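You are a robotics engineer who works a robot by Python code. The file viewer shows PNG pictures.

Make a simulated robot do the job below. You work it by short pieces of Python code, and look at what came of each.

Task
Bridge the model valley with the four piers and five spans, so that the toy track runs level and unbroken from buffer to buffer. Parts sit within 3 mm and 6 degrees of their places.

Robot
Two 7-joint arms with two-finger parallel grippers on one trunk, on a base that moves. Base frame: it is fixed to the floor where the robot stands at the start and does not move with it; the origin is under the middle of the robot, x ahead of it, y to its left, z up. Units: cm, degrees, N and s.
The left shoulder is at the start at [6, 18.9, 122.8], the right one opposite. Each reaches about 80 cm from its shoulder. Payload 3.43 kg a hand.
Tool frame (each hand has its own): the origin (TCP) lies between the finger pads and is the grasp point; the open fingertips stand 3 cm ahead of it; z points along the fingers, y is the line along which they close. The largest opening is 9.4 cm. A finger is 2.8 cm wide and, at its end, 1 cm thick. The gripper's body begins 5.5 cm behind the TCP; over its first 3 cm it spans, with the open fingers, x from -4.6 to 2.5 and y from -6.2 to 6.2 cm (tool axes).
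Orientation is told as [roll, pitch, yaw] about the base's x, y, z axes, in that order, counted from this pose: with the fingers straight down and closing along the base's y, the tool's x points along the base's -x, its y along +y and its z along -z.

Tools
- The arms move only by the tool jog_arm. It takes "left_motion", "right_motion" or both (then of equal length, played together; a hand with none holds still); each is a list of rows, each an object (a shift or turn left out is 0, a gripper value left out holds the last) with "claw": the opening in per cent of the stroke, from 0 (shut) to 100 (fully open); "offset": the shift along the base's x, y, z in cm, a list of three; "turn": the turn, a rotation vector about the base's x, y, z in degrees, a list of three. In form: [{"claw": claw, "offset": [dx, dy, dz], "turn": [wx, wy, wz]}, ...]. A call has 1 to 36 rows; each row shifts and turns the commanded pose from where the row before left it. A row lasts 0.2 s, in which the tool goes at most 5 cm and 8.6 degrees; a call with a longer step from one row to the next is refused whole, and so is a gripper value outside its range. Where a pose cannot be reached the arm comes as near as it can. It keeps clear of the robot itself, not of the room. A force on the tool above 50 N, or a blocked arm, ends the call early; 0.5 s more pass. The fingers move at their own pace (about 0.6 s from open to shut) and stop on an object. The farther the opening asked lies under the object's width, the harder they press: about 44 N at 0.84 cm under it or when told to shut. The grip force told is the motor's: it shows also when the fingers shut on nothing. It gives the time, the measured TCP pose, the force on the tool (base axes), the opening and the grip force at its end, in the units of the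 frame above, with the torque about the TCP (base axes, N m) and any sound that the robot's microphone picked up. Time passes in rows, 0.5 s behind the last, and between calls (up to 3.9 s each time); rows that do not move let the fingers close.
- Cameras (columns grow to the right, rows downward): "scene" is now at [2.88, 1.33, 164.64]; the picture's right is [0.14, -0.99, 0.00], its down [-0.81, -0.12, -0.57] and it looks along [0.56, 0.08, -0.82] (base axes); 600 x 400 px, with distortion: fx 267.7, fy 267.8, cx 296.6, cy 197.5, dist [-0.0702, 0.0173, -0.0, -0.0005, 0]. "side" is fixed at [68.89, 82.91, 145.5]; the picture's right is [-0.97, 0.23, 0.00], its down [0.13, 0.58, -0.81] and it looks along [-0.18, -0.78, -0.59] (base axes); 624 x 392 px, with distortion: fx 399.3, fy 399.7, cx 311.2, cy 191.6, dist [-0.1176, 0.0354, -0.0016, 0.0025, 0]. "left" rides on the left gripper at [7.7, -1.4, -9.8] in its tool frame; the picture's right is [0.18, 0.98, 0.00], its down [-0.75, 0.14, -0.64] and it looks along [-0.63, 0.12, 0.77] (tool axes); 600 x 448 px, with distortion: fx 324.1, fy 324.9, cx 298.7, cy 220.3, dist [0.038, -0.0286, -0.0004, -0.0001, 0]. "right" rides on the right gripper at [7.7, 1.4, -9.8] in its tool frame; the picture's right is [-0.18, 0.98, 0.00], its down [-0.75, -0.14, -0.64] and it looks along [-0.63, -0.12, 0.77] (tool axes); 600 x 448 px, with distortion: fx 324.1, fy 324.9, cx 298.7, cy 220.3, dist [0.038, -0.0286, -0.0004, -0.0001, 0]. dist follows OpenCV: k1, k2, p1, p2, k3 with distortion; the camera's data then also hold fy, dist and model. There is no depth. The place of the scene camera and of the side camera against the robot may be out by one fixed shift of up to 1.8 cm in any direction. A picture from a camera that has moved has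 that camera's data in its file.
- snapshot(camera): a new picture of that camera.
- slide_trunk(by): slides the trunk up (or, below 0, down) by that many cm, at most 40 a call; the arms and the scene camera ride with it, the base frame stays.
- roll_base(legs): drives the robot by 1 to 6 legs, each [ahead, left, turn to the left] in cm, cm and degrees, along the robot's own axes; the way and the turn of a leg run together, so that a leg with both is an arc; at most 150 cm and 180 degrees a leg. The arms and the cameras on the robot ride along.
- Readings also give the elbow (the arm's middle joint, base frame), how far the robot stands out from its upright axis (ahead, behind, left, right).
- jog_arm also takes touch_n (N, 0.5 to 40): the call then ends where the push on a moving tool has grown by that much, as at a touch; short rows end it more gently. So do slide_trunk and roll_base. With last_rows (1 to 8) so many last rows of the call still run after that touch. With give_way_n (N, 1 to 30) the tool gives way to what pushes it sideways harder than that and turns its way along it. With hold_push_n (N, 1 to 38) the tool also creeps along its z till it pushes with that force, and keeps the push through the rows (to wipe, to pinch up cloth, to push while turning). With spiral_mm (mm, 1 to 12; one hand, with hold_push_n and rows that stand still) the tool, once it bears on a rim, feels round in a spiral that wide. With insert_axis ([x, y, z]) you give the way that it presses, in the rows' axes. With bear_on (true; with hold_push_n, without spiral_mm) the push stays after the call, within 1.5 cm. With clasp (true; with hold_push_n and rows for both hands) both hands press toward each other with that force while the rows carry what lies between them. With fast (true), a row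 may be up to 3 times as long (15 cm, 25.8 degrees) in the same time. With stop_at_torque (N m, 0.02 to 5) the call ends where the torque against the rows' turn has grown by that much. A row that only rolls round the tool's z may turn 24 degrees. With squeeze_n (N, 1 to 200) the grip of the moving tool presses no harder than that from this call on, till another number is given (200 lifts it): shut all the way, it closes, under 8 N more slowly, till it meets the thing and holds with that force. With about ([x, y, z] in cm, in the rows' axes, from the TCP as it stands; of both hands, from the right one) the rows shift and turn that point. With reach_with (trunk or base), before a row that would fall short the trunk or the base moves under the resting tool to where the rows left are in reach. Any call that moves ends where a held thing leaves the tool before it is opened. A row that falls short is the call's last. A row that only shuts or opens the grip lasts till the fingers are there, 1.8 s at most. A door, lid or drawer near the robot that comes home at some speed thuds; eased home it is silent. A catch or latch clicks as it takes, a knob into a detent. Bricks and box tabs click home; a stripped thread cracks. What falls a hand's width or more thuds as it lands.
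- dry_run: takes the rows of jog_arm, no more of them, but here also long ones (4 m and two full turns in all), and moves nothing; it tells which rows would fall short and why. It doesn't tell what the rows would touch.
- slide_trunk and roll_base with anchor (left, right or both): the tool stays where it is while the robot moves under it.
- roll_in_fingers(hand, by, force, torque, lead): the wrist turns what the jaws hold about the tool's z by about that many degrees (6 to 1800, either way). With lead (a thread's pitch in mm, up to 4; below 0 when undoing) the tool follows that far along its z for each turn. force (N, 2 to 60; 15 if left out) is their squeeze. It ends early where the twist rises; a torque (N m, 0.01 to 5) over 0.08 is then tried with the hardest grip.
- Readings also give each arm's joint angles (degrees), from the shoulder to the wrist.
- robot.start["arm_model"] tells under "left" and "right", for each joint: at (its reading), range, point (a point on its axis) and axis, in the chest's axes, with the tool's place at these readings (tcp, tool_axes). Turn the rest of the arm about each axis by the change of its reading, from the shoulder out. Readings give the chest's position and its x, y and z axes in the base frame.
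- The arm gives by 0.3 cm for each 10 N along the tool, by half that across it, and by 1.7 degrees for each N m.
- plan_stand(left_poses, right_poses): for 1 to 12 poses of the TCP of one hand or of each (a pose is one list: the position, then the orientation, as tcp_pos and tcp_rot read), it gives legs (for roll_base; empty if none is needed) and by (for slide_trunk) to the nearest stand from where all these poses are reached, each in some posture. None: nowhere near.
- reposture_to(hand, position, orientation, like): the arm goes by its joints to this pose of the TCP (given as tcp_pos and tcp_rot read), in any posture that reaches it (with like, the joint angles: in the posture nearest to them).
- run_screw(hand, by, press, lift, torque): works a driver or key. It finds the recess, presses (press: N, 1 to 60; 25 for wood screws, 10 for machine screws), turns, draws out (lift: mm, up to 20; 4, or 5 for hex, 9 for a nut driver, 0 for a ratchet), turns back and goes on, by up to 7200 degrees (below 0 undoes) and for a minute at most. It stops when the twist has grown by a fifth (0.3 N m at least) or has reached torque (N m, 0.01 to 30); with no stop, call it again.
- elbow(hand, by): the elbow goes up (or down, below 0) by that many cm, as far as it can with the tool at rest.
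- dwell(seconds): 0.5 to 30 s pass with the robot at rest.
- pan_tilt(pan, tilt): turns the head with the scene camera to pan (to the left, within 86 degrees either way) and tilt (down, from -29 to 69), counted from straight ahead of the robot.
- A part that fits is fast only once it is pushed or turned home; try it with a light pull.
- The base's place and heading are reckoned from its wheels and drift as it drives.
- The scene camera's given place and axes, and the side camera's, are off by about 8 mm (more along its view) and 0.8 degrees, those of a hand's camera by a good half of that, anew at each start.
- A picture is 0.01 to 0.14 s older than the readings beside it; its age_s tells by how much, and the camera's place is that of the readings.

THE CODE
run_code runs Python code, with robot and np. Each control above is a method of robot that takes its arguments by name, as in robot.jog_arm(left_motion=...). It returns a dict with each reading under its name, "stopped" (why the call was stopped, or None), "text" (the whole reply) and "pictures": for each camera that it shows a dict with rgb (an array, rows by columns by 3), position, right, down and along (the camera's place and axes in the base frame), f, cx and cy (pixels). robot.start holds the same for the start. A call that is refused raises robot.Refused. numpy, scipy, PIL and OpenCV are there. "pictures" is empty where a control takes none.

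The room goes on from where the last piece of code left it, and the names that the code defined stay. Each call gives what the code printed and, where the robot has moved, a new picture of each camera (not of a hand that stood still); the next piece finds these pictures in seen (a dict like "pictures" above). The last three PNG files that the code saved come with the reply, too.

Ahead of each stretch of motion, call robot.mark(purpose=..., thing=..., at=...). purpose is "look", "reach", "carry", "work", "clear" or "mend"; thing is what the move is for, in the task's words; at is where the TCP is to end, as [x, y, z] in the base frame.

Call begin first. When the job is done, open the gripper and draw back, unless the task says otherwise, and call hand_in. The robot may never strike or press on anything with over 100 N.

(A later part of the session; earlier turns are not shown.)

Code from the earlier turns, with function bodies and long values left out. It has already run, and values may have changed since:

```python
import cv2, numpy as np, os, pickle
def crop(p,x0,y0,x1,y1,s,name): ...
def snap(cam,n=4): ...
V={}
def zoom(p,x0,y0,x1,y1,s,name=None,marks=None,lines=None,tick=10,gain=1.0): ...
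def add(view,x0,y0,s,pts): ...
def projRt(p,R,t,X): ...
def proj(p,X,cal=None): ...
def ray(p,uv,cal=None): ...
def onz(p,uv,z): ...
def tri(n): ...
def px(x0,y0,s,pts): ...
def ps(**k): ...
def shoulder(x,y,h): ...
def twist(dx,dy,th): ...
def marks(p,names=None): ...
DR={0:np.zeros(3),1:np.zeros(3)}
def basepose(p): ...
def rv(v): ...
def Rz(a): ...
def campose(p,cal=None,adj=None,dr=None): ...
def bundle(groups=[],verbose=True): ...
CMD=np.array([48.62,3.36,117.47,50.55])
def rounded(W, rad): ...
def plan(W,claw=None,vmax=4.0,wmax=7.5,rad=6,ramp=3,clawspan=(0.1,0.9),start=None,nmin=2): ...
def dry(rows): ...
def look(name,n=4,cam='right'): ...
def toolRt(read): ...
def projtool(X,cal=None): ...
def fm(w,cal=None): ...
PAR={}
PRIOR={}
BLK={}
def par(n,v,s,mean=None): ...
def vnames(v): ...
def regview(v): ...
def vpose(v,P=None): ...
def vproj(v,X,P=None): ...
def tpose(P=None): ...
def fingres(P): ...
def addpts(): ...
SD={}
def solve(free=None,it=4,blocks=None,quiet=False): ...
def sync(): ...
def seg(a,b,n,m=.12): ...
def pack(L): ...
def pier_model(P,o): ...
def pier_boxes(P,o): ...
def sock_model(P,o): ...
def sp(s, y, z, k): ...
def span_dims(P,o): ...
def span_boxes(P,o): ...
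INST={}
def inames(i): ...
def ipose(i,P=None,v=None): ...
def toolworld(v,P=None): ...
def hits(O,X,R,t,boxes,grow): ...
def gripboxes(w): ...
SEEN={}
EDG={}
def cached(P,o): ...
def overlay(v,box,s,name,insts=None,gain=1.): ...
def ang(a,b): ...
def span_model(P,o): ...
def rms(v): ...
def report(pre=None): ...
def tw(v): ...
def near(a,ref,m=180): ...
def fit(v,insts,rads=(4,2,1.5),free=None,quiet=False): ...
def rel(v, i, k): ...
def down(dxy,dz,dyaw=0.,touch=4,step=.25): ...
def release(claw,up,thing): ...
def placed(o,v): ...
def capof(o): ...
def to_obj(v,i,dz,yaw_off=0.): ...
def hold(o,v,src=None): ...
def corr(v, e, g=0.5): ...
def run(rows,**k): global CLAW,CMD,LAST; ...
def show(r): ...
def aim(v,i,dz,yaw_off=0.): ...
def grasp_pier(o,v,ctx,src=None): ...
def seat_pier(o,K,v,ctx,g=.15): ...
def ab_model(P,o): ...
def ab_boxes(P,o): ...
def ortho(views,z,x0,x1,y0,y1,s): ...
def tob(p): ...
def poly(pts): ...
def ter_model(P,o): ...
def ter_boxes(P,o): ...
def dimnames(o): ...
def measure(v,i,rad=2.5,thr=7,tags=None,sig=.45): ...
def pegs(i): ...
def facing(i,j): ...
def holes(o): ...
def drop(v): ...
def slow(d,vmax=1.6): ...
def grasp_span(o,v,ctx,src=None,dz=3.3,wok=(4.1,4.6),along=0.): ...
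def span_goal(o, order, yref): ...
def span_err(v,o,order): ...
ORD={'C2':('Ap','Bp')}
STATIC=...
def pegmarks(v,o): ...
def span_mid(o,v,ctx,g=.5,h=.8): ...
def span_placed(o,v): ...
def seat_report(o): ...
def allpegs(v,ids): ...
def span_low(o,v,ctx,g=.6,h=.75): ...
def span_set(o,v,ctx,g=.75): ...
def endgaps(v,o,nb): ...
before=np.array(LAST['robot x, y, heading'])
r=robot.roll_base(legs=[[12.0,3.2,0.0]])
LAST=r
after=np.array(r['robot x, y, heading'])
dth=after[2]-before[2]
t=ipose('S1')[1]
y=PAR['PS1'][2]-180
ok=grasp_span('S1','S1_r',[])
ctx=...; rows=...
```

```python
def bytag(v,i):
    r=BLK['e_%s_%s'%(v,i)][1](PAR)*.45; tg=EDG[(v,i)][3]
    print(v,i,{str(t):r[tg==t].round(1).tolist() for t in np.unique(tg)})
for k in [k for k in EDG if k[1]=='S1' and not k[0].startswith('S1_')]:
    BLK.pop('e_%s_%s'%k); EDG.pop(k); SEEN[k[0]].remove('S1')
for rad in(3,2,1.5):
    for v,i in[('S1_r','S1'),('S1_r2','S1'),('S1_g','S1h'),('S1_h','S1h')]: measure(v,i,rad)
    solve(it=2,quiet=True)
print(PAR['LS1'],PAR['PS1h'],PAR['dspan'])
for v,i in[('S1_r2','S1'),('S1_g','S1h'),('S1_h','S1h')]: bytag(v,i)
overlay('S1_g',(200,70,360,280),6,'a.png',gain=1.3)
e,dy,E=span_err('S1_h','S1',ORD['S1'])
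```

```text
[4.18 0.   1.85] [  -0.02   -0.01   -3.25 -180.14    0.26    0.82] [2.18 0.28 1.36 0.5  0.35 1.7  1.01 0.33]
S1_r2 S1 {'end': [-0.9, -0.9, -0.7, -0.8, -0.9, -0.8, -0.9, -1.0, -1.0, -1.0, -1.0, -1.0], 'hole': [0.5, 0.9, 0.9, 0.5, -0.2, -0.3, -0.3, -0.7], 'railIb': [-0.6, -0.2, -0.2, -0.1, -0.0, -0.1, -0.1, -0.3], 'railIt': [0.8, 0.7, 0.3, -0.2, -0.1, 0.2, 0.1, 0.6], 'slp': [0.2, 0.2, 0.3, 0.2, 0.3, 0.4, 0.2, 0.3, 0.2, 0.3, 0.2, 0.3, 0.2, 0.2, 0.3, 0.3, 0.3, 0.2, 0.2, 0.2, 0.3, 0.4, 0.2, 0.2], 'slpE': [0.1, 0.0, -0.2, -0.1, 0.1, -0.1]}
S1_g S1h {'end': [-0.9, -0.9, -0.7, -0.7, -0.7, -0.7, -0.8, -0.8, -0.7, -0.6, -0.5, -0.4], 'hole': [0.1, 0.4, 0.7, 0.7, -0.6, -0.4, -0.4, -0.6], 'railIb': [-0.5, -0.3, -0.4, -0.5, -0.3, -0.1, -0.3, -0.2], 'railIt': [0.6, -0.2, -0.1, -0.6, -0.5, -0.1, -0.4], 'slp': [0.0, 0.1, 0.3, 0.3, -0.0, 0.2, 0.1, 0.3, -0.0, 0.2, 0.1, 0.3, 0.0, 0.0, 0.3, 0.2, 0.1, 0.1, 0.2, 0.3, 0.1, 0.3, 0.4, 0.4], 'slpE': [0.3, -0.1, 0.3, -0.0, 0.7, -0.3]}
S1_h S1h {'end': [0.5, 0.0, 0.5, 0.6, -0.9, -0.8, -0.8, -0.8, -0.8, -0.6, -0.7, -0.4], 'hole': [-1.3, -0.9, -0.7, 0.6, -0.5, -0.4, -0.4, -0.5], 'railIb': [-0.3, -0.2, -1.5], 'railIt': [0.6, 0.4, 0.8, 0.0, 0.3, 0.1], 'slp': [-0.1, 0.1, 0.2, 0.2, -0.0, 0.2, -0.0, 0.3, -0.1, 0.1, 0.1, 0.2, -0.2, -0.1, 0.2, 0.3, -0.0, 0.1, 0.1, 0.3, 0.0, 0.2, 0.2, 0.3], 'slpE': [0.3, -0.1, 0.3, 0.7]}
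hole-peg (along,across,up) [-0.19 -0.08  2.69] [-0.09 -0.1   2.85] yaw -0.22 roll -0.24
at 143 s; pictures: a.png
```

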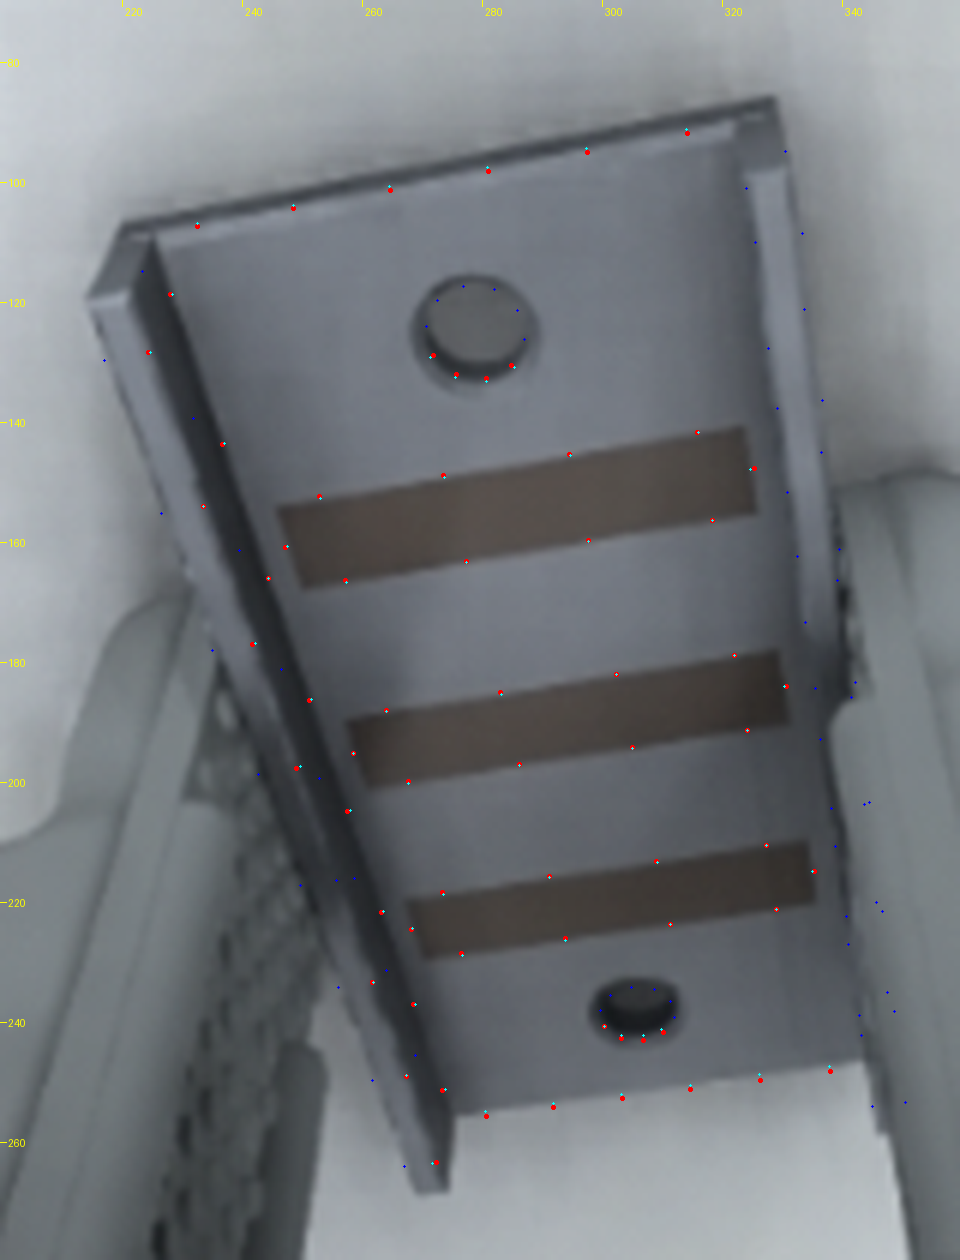

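```python
_measure=measure
def measure(v,i,rad=2.5,**k):
    if INST[i][0]=='S1': k['tags']=['slp','slpE','railIb','railIt','railT','railB']
    return _measure(v,i,rad,**k)
PRIOR['LS1'][0][0]=4.15; PRIOR['LS1'][1][0]=.005
PRIOR['PS1h'][0][4:]=[0,-.05]; PRIOR['PS1h'][1][4:]=.25
for rad in(2,1.5):
    for v,i in[('S1_r','S1'),('S1_r2','S1'),('S1_g','S1h'),('S1_h','S1h')]: measure(v,i,rad)
    solve(it=2,quiet=True)
print(PAR['LS1'],PAR['PS1h'],rms('S1_h'),rms('S1_g'),PAR['PAp'],PAR['PR'])
e,dy,E=span_err('S1_h','S1',ORD['S1'])
if rms('S1_g')['S1h'][1]<.35:
    e,dy,E=span_mid('S1','S1_h',ctx,g=.6,h=1.5)
    endgaps('S1_h2','S1',('R','C2p'))
    zoom(V['S1_h2'],180,0,380,310,4,'a.png',lines=allpegs('S1_h2',['Ap','R']),gain=1.3)
```

```text
[4.15 0.   1.85] [   0.06   -0.03   -3.36 -179.92    0.18   -0.02] {'S1h': (39, 0.4), 'G': (21, 0.22), 'R': (8, 0.08), 'Ap': (5, 0.29), 'C2p': (20, 0.49)} {'S1h': (45, 0.17)} [ 88.63 -30.87  89.23 170.92  -0.09  -0.14] [ 87.23 -39.17  89.28  -9.3 ]
hole-peg (along,across,up) [-0.26 -0.07  2.64] [-0.19 -0.07  2.7 ] yaw -0.01 roll -0.16
hole-peg (along,across,up) [-0.26 -0.07  2.64] [-0.19 -0.07  2.7 ] yaw -0.01 roll -0.16
t 143.7 pos [87.83, -34.64, 93.97] rot [0.1, 0.2, -99.6] F [-0.5, -0.3, -0.2] w 4.37 gf 16.9 q [78.0, 57.2, 18.3, 61.7, 0.1, 42.7, 72.1] cmd [ 87.93 -34.87  94.13 -99.59]
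S1_h2 {'S1h': (39, 0.46), 'G': (22, 0.21), 'R': (17, 0.11), 'Ap': (6, 0.44), 'C2p': (23, 0.69)} adj [ 0.14  0.02 -0.05  0.11  0.07 -0.17]
(array([ 87.8 , -34.99,  94.04, -99.8 ]), array([0.05, 0.15])) [   0.06   -0.03   -3.35 -179.94    0.24   -0.03] [0.07 0.07 0.02 0.06 0.05 0.06]
hole-peg (along,across,up) [-0.07  0.16  1.4 ] [-0.01  0.15  1.46] yaw -0.07 roll -0.29
end gaps [0.15, 0.18]
at 144 s; pictures: scene, right, side, a.png
```

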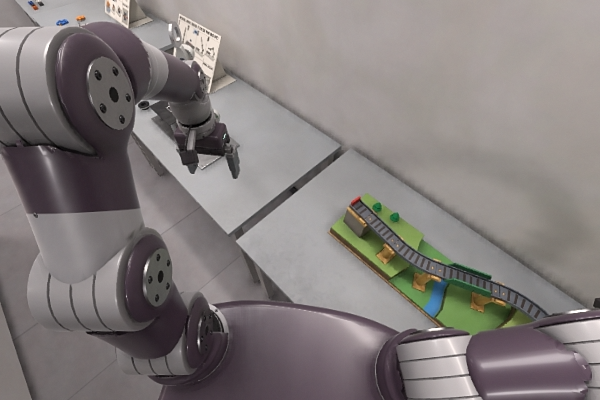

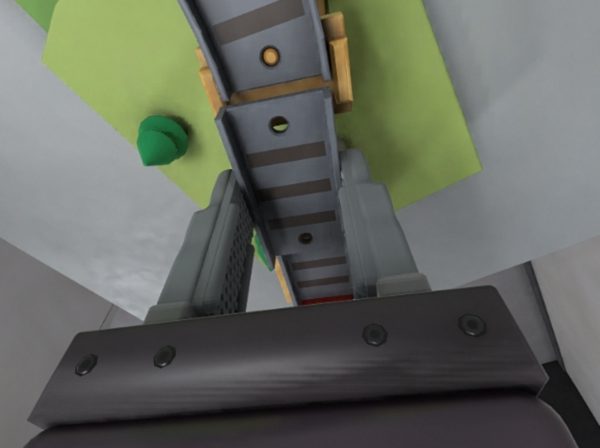

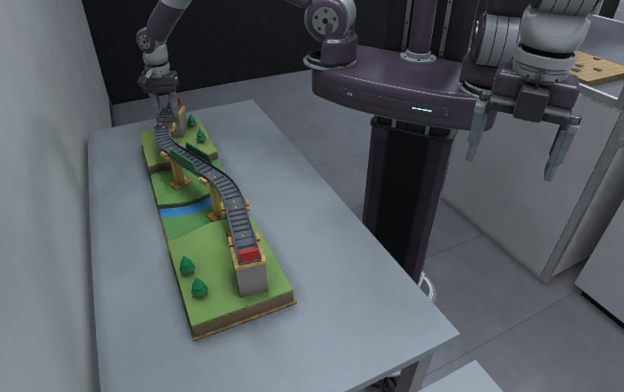

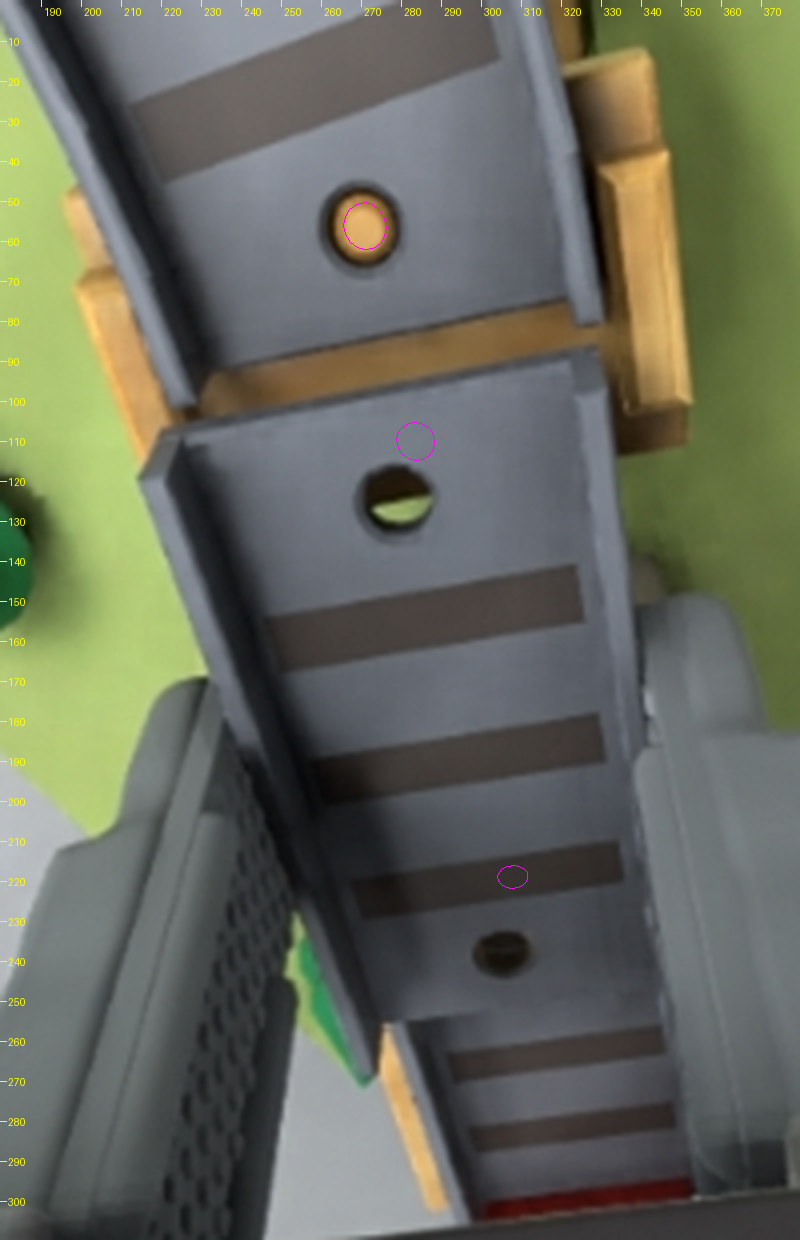

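```python
e,dy,E=span_low('S1','S1_h2',ctx,g=.9)
endgaps('S1_l','S1',('R','C2p'))
if np.abs(E[:,:2]).max()<.15 and LAST['stopped'] is None:
    e,dy,E=span_set('S1','S1_l',ctx,g=.9)
    zoom(V['S1_s'],180,0,380,310,4,'a.png',lines=allpegs('S1_s',['Ap','R']),gain=1.3)
```

```text
hole-peg (along,across,up) [-0.07  0.16  1.4 ] [-0.01  0.15  1.46] yaw -0.07 roll -0.29
t 145.0 pos [87.91, -34.54, 93.56] rot [0.1, 0.2, -99.6] F [0.5, 0.4, 0.3] w 4.37 gf 16.7 q [78.0, 58.1, 18.3, 61.1, 0.2, 42.4, 72.1] cmd [ 88.08 -34.87  93.45 -99.55]
S1_l {'S1h': (38, 0.4), 'G': (22, 0.18), 'R': (15, 0.14), 'Ap': (5, 0.32), 'C2p': (19, 0.46)} adj [ 0.04 -0.14  0.03  0.09  0.01 -0.06]
(array([ 87.87, -34.98,  93.46, -99.79]), array([0.02, 0.14]))
hole-peg (along,across,up) [-0.05  0.09  0.83] [0.01 0.08 0.88] yaw -0.06 roll -0.31
end gaps [0.18, 0.16]
hole-peg (along,across,up) [-0.05  0.09  0.83] [0.01 0.08 0.88] yaw -0.06 roll -0.31
t 146.6 pos [88.17, -34.53, 92.94] rot [0.1, 0.1, -99.6] F [-0.5, -1.7, -1.0] w 4.37 gf 16.5 q [77.8, 59.1, 18.1, 60.3, 0.1, 42.3, 72.4] cmd [ 88.14 -34.88  92.94 -99.55]
  > stopped in row 6 (right hand): the force on the tool changed by as much as was asked; the commanded pose now lies on the row's line, as far along as the tool got
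S1_s {'S1h': (39, 0.46), 'G': (20, 0.21), 'R': (13, 0.27), 'Ap': (10, 0.41), 'C2p': (26, 0.69)} adj [ 0.   -0.14  0.11  0.19 -0.04 -0.13]
(array([ 87.99, -34.98,  92.91, -99.81]), array([0.13, 0.3 ])) [   0.05   -0.03   -3.35 -179.93    0.33   -0.02]
hole-peg (along,across,up) [-0.02 -0.03  0.27] [ 0.04 -0.04  0.34] yaw -0.08 roll -0.46
at 147 s; pictures: scene, right, side, a.png
```

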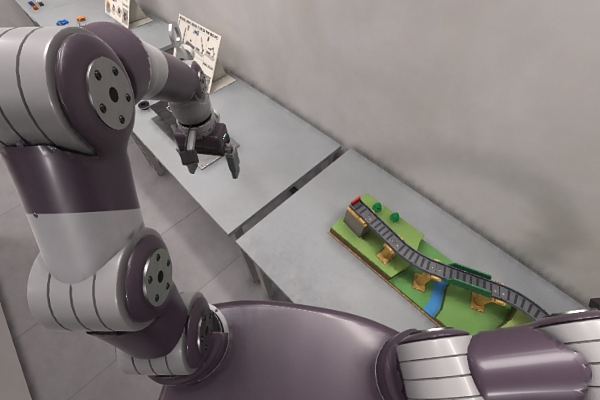

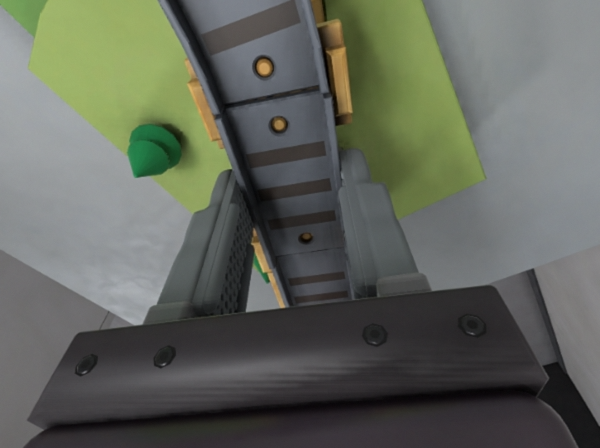

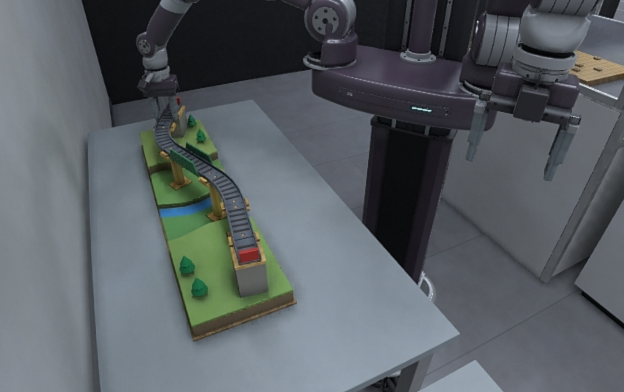

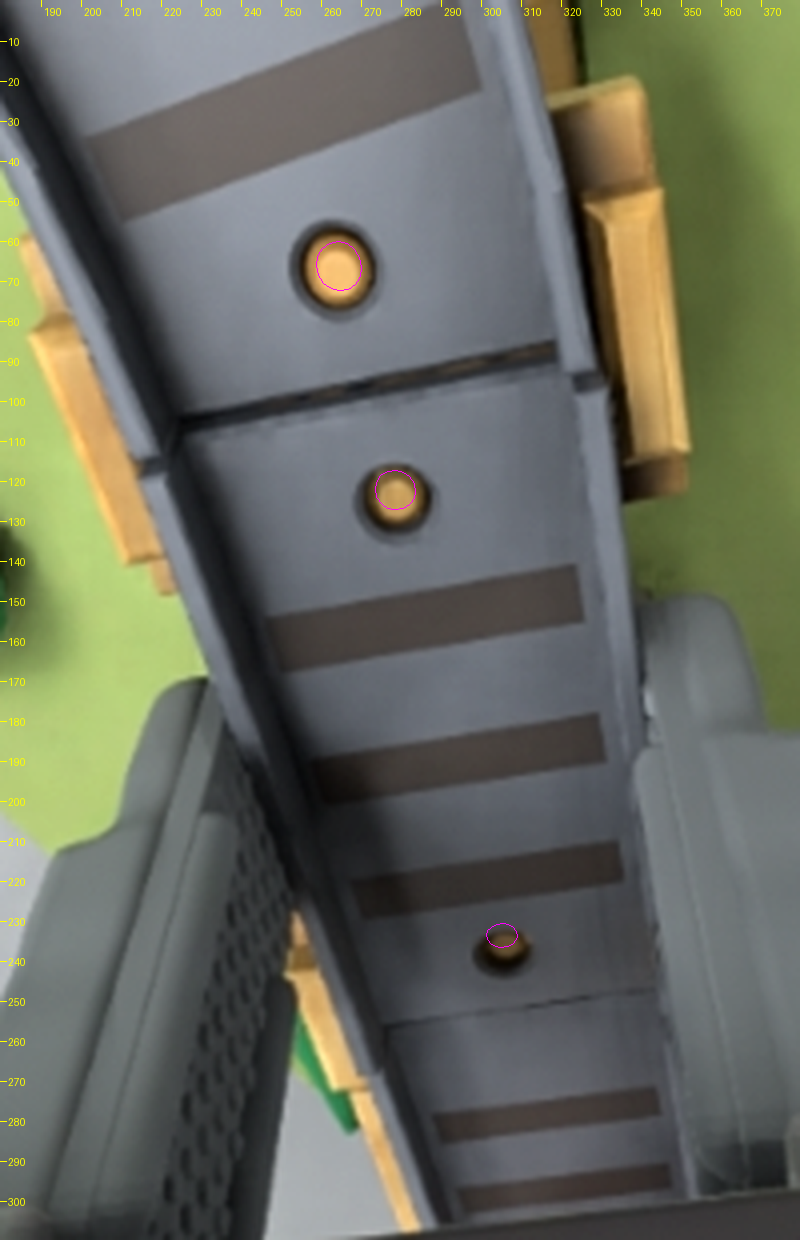

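```python
r=run([dict(offset=[0.,0.,-.13]) for i in range(6)],touch_n=4)
look('S1_s2'); fit('S1_s2',['S1h']+ctx); print(tw('S1_s2'),PAR['PS1h']); e,dy,E=span_err('S1_s2','S1',ORD['S1'])
zoom(V['S1_s2'],180,0,380,310,4,'a.png',lines=allpegs('S1_s2',['Ap','R']),gain=1.3)
```

```text
t 148.2 pos [88.2, -34.68, 92.7] rot [0.1, 0.1, -99.6] F [0.3, -0.5, 1.2] w 4.37 gf 16.5 q [77.9, 59.7, 18.1, 59.9, 0.0, 42.2, 72.3] cmd [ 88.14 -34.88  92.7  -99.55]
  > stopped in row 5 (right hand): the force on the tool changed by as much as was asked; the commanded pose now lies on the row's line, as far along as the tool got
S1_s2 {'S1h': (39, 0.46), 'G': (20, 0.22), 'R': (15, 0.25), 'Ap': (10, 0.51), 'C2p': (23, 1.05)} adj [-0.06 -0.1   0.08  0.05 -0.11 -0.03]
(array([ 88.01, -35.03,  92.64, -99.7 ]), array([0.12, 0.07])) [   0.05   -0.03   -3.35 -179.93    0.36   -0.02]
hole-peg (along,across,up) [-0.07 -0.06  0.01] [-0.01 -0.06  0.06] yaw 0.03 roll -0.48
at 148 s; pictures: scene, side, a.png
```

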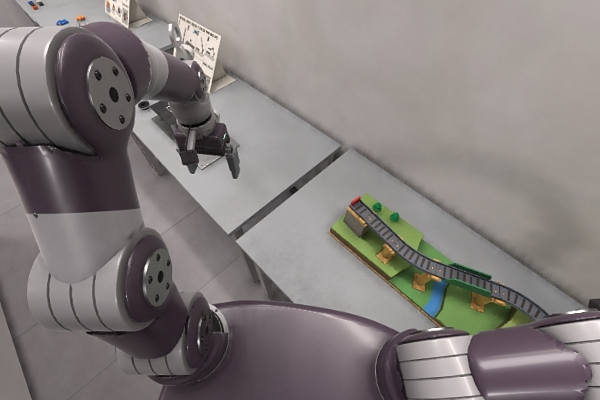

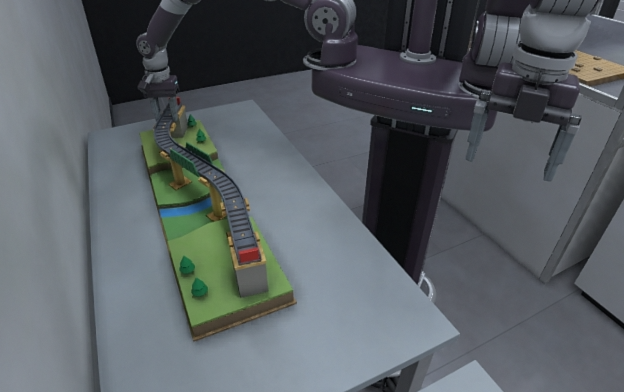

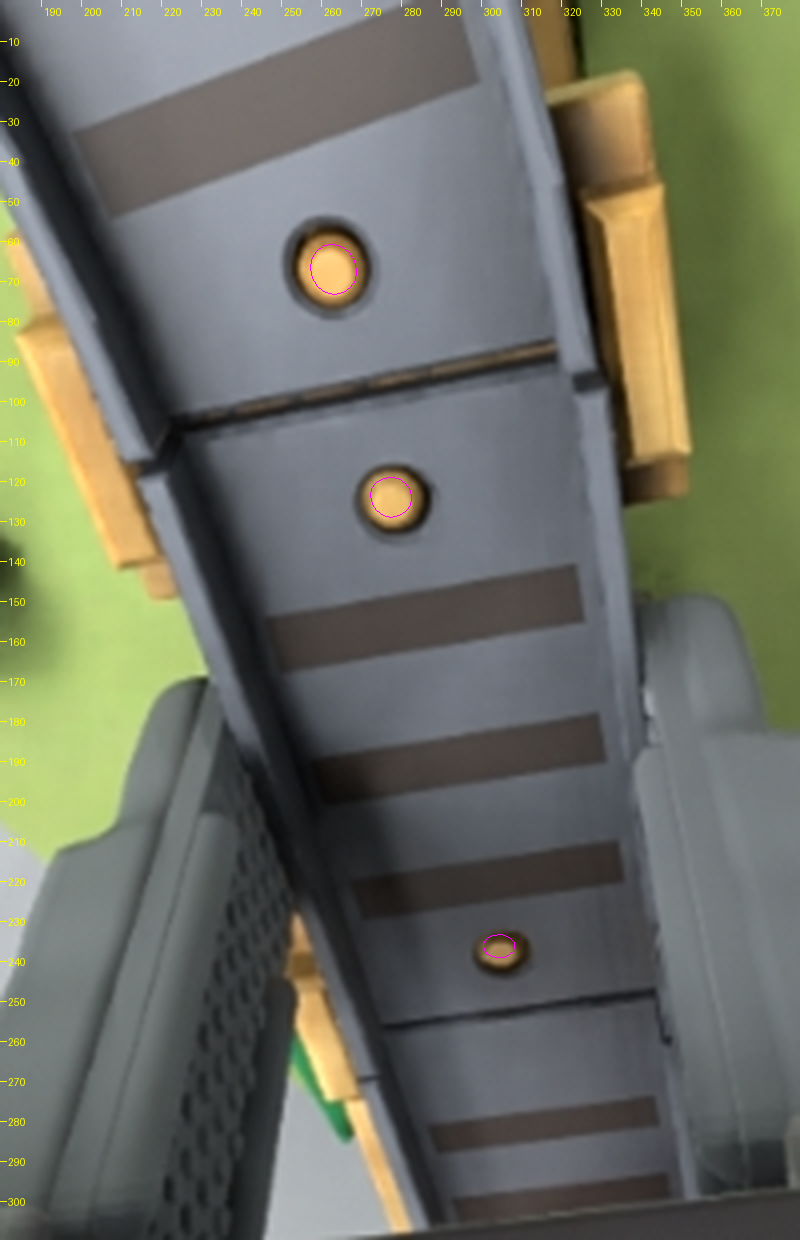

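```python
span_placed('S1','S1_s2'); STATIC.append('S1p')
END=np.array([66.,-19.,108.,-15.])
rows,Q=plan([CMD+[0,0,7,0],END],rad=4,wmax=8.0)
rows=[dict(claw=68.)]+rows
if 'every row' in dry(rows):
    robot.mark(purpose='clear',thing='span',at=[float(a) for a in END[:3]])
    run(rows); look('fin',6)
    fit('fin',STATIC,rads=(6,3,2,1.5)); solve(it=3)
    for o in('S2','C1','SG','C2','S1'): seat_report(o)
    zoom(V['fin'],0,0,600,310,3,'a.png',gain=1.15)
    p=look('side_t',6,'side'); zoom(p,135,85,305,345,5,'b.png',gain=1.4)
    p=look('scene_t',6,'scene'); zoom(p,320,180,600,400,5,'c.png',gain=1.15)
```

```text
dry: every row is in reach
t 151.7 pos [66.0, -18.67, 107.96] rot [-0.2, 0.4, -15.1] F [0.4, -0.7, -0.1] w 6.37 gf 0.0 q [68.1, -5.3, 33.4, 125.2, -0.2, 27.0, -2.3] cmd [ 66. -19. 108. -15.]
fin {'G': (69, 0.34), 'R': (15, 0.24), 'Ap': (46, 0.44), 'Bp': (4, 0.17), 'Dp': (49, 0.24), 'C2p': (56, 0.34), 'SGp': (46, 0.36), 'C1p': (20, 0.62), 'S1p': (15, 0.2)} adj [-0.07 -0.11 -0.05  0.03 -0.02 -0.05]
cost 3132.7 last step 0.023
S2 hole-peg [-0.01 -0.07  0.04] [-0.03 -0.02 -0.  ] roll -0.23
C1 hole-peg [0.01 0.01 0.02] [ 0.04 -0.01  0.09] roll 0.25
SG hole-peg [ 0.   -0.06  0.13] [0.01 0.02 0.09] roll -0.27
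C2 hole-peg [0.01 0.02 0.09] [-0.04 -0.07  0.05] roll -0.67
S1 hole-peg [-0.1  -0.07  0.04] [-0.03 -0.07  0.09] roll 0.0
at 152 s; pictures: scene, right, side, a.png, b.png, c.png
```

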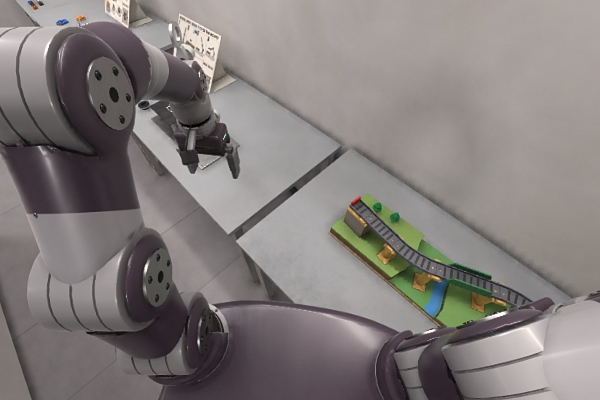

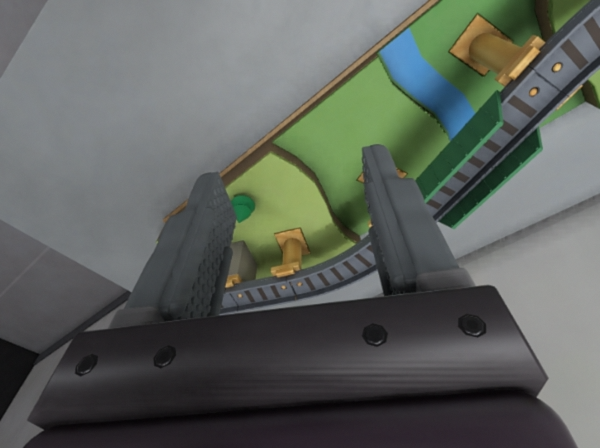

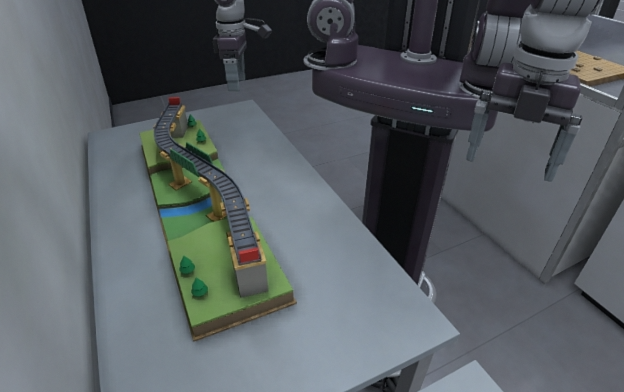

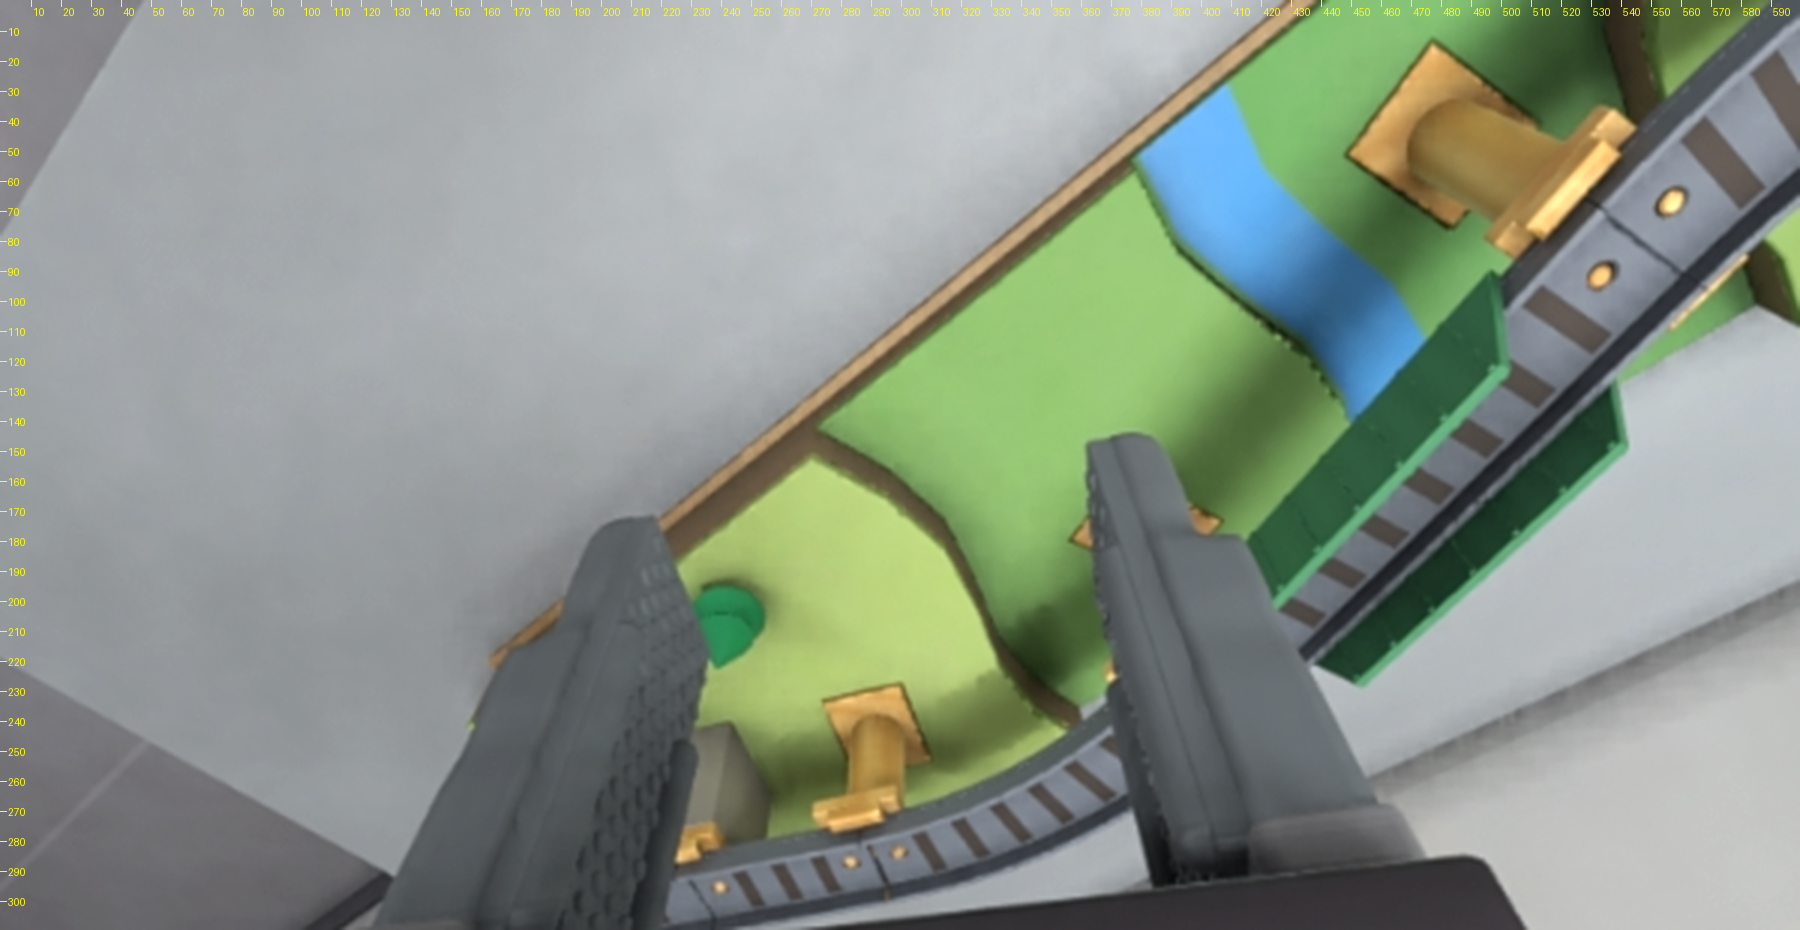

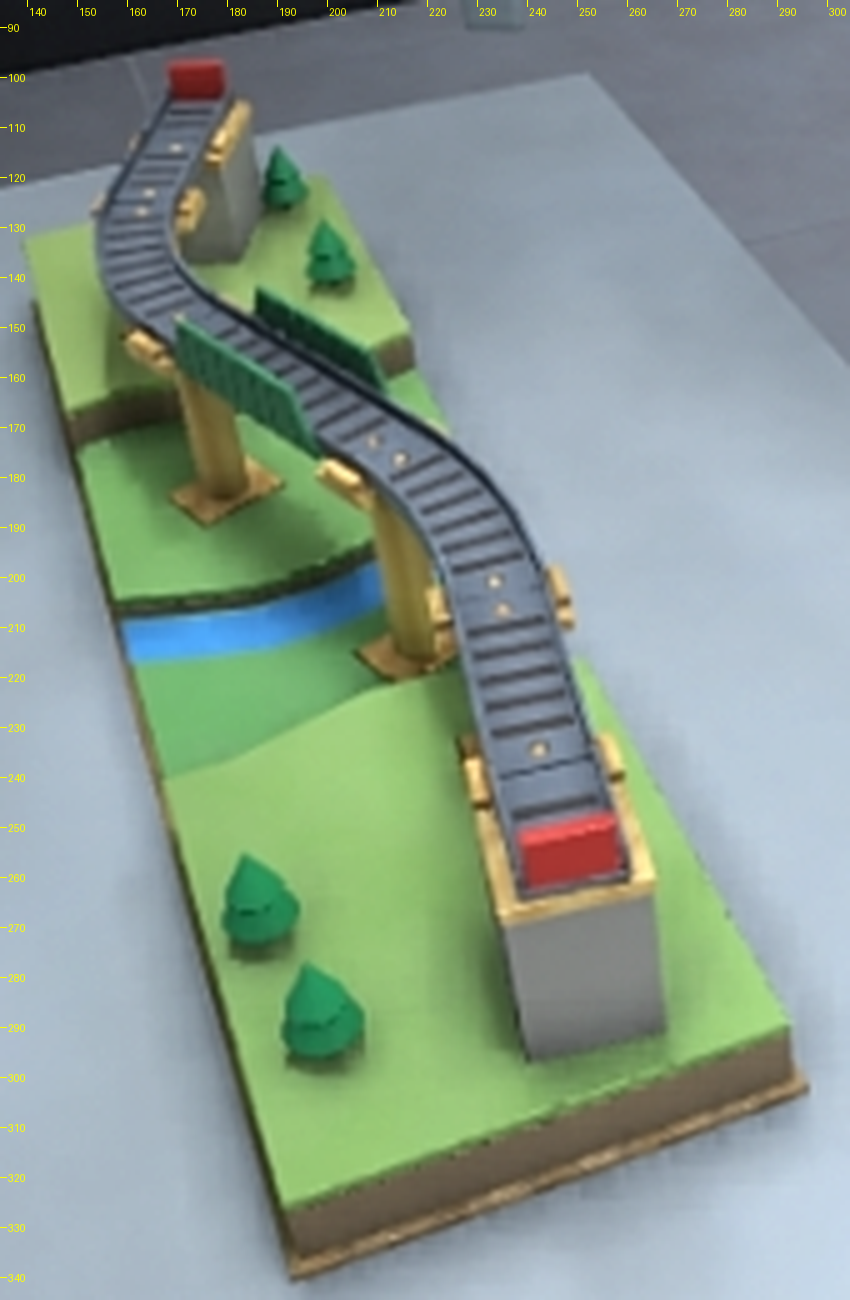

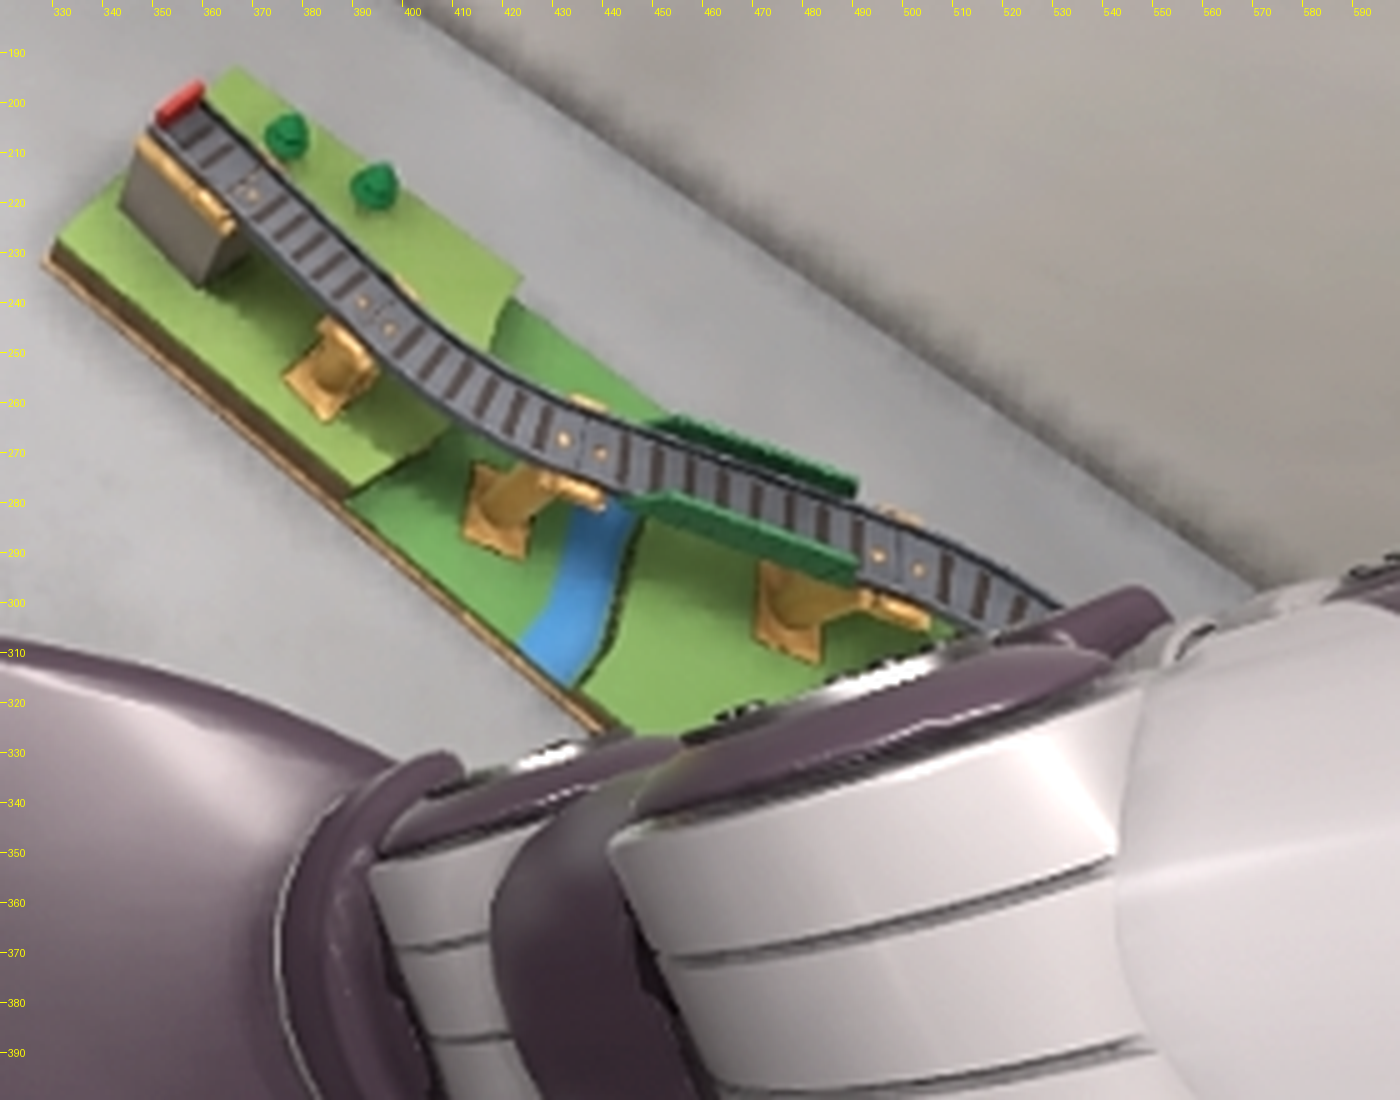

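Request:
hand_in()

```text
Handed in.
```

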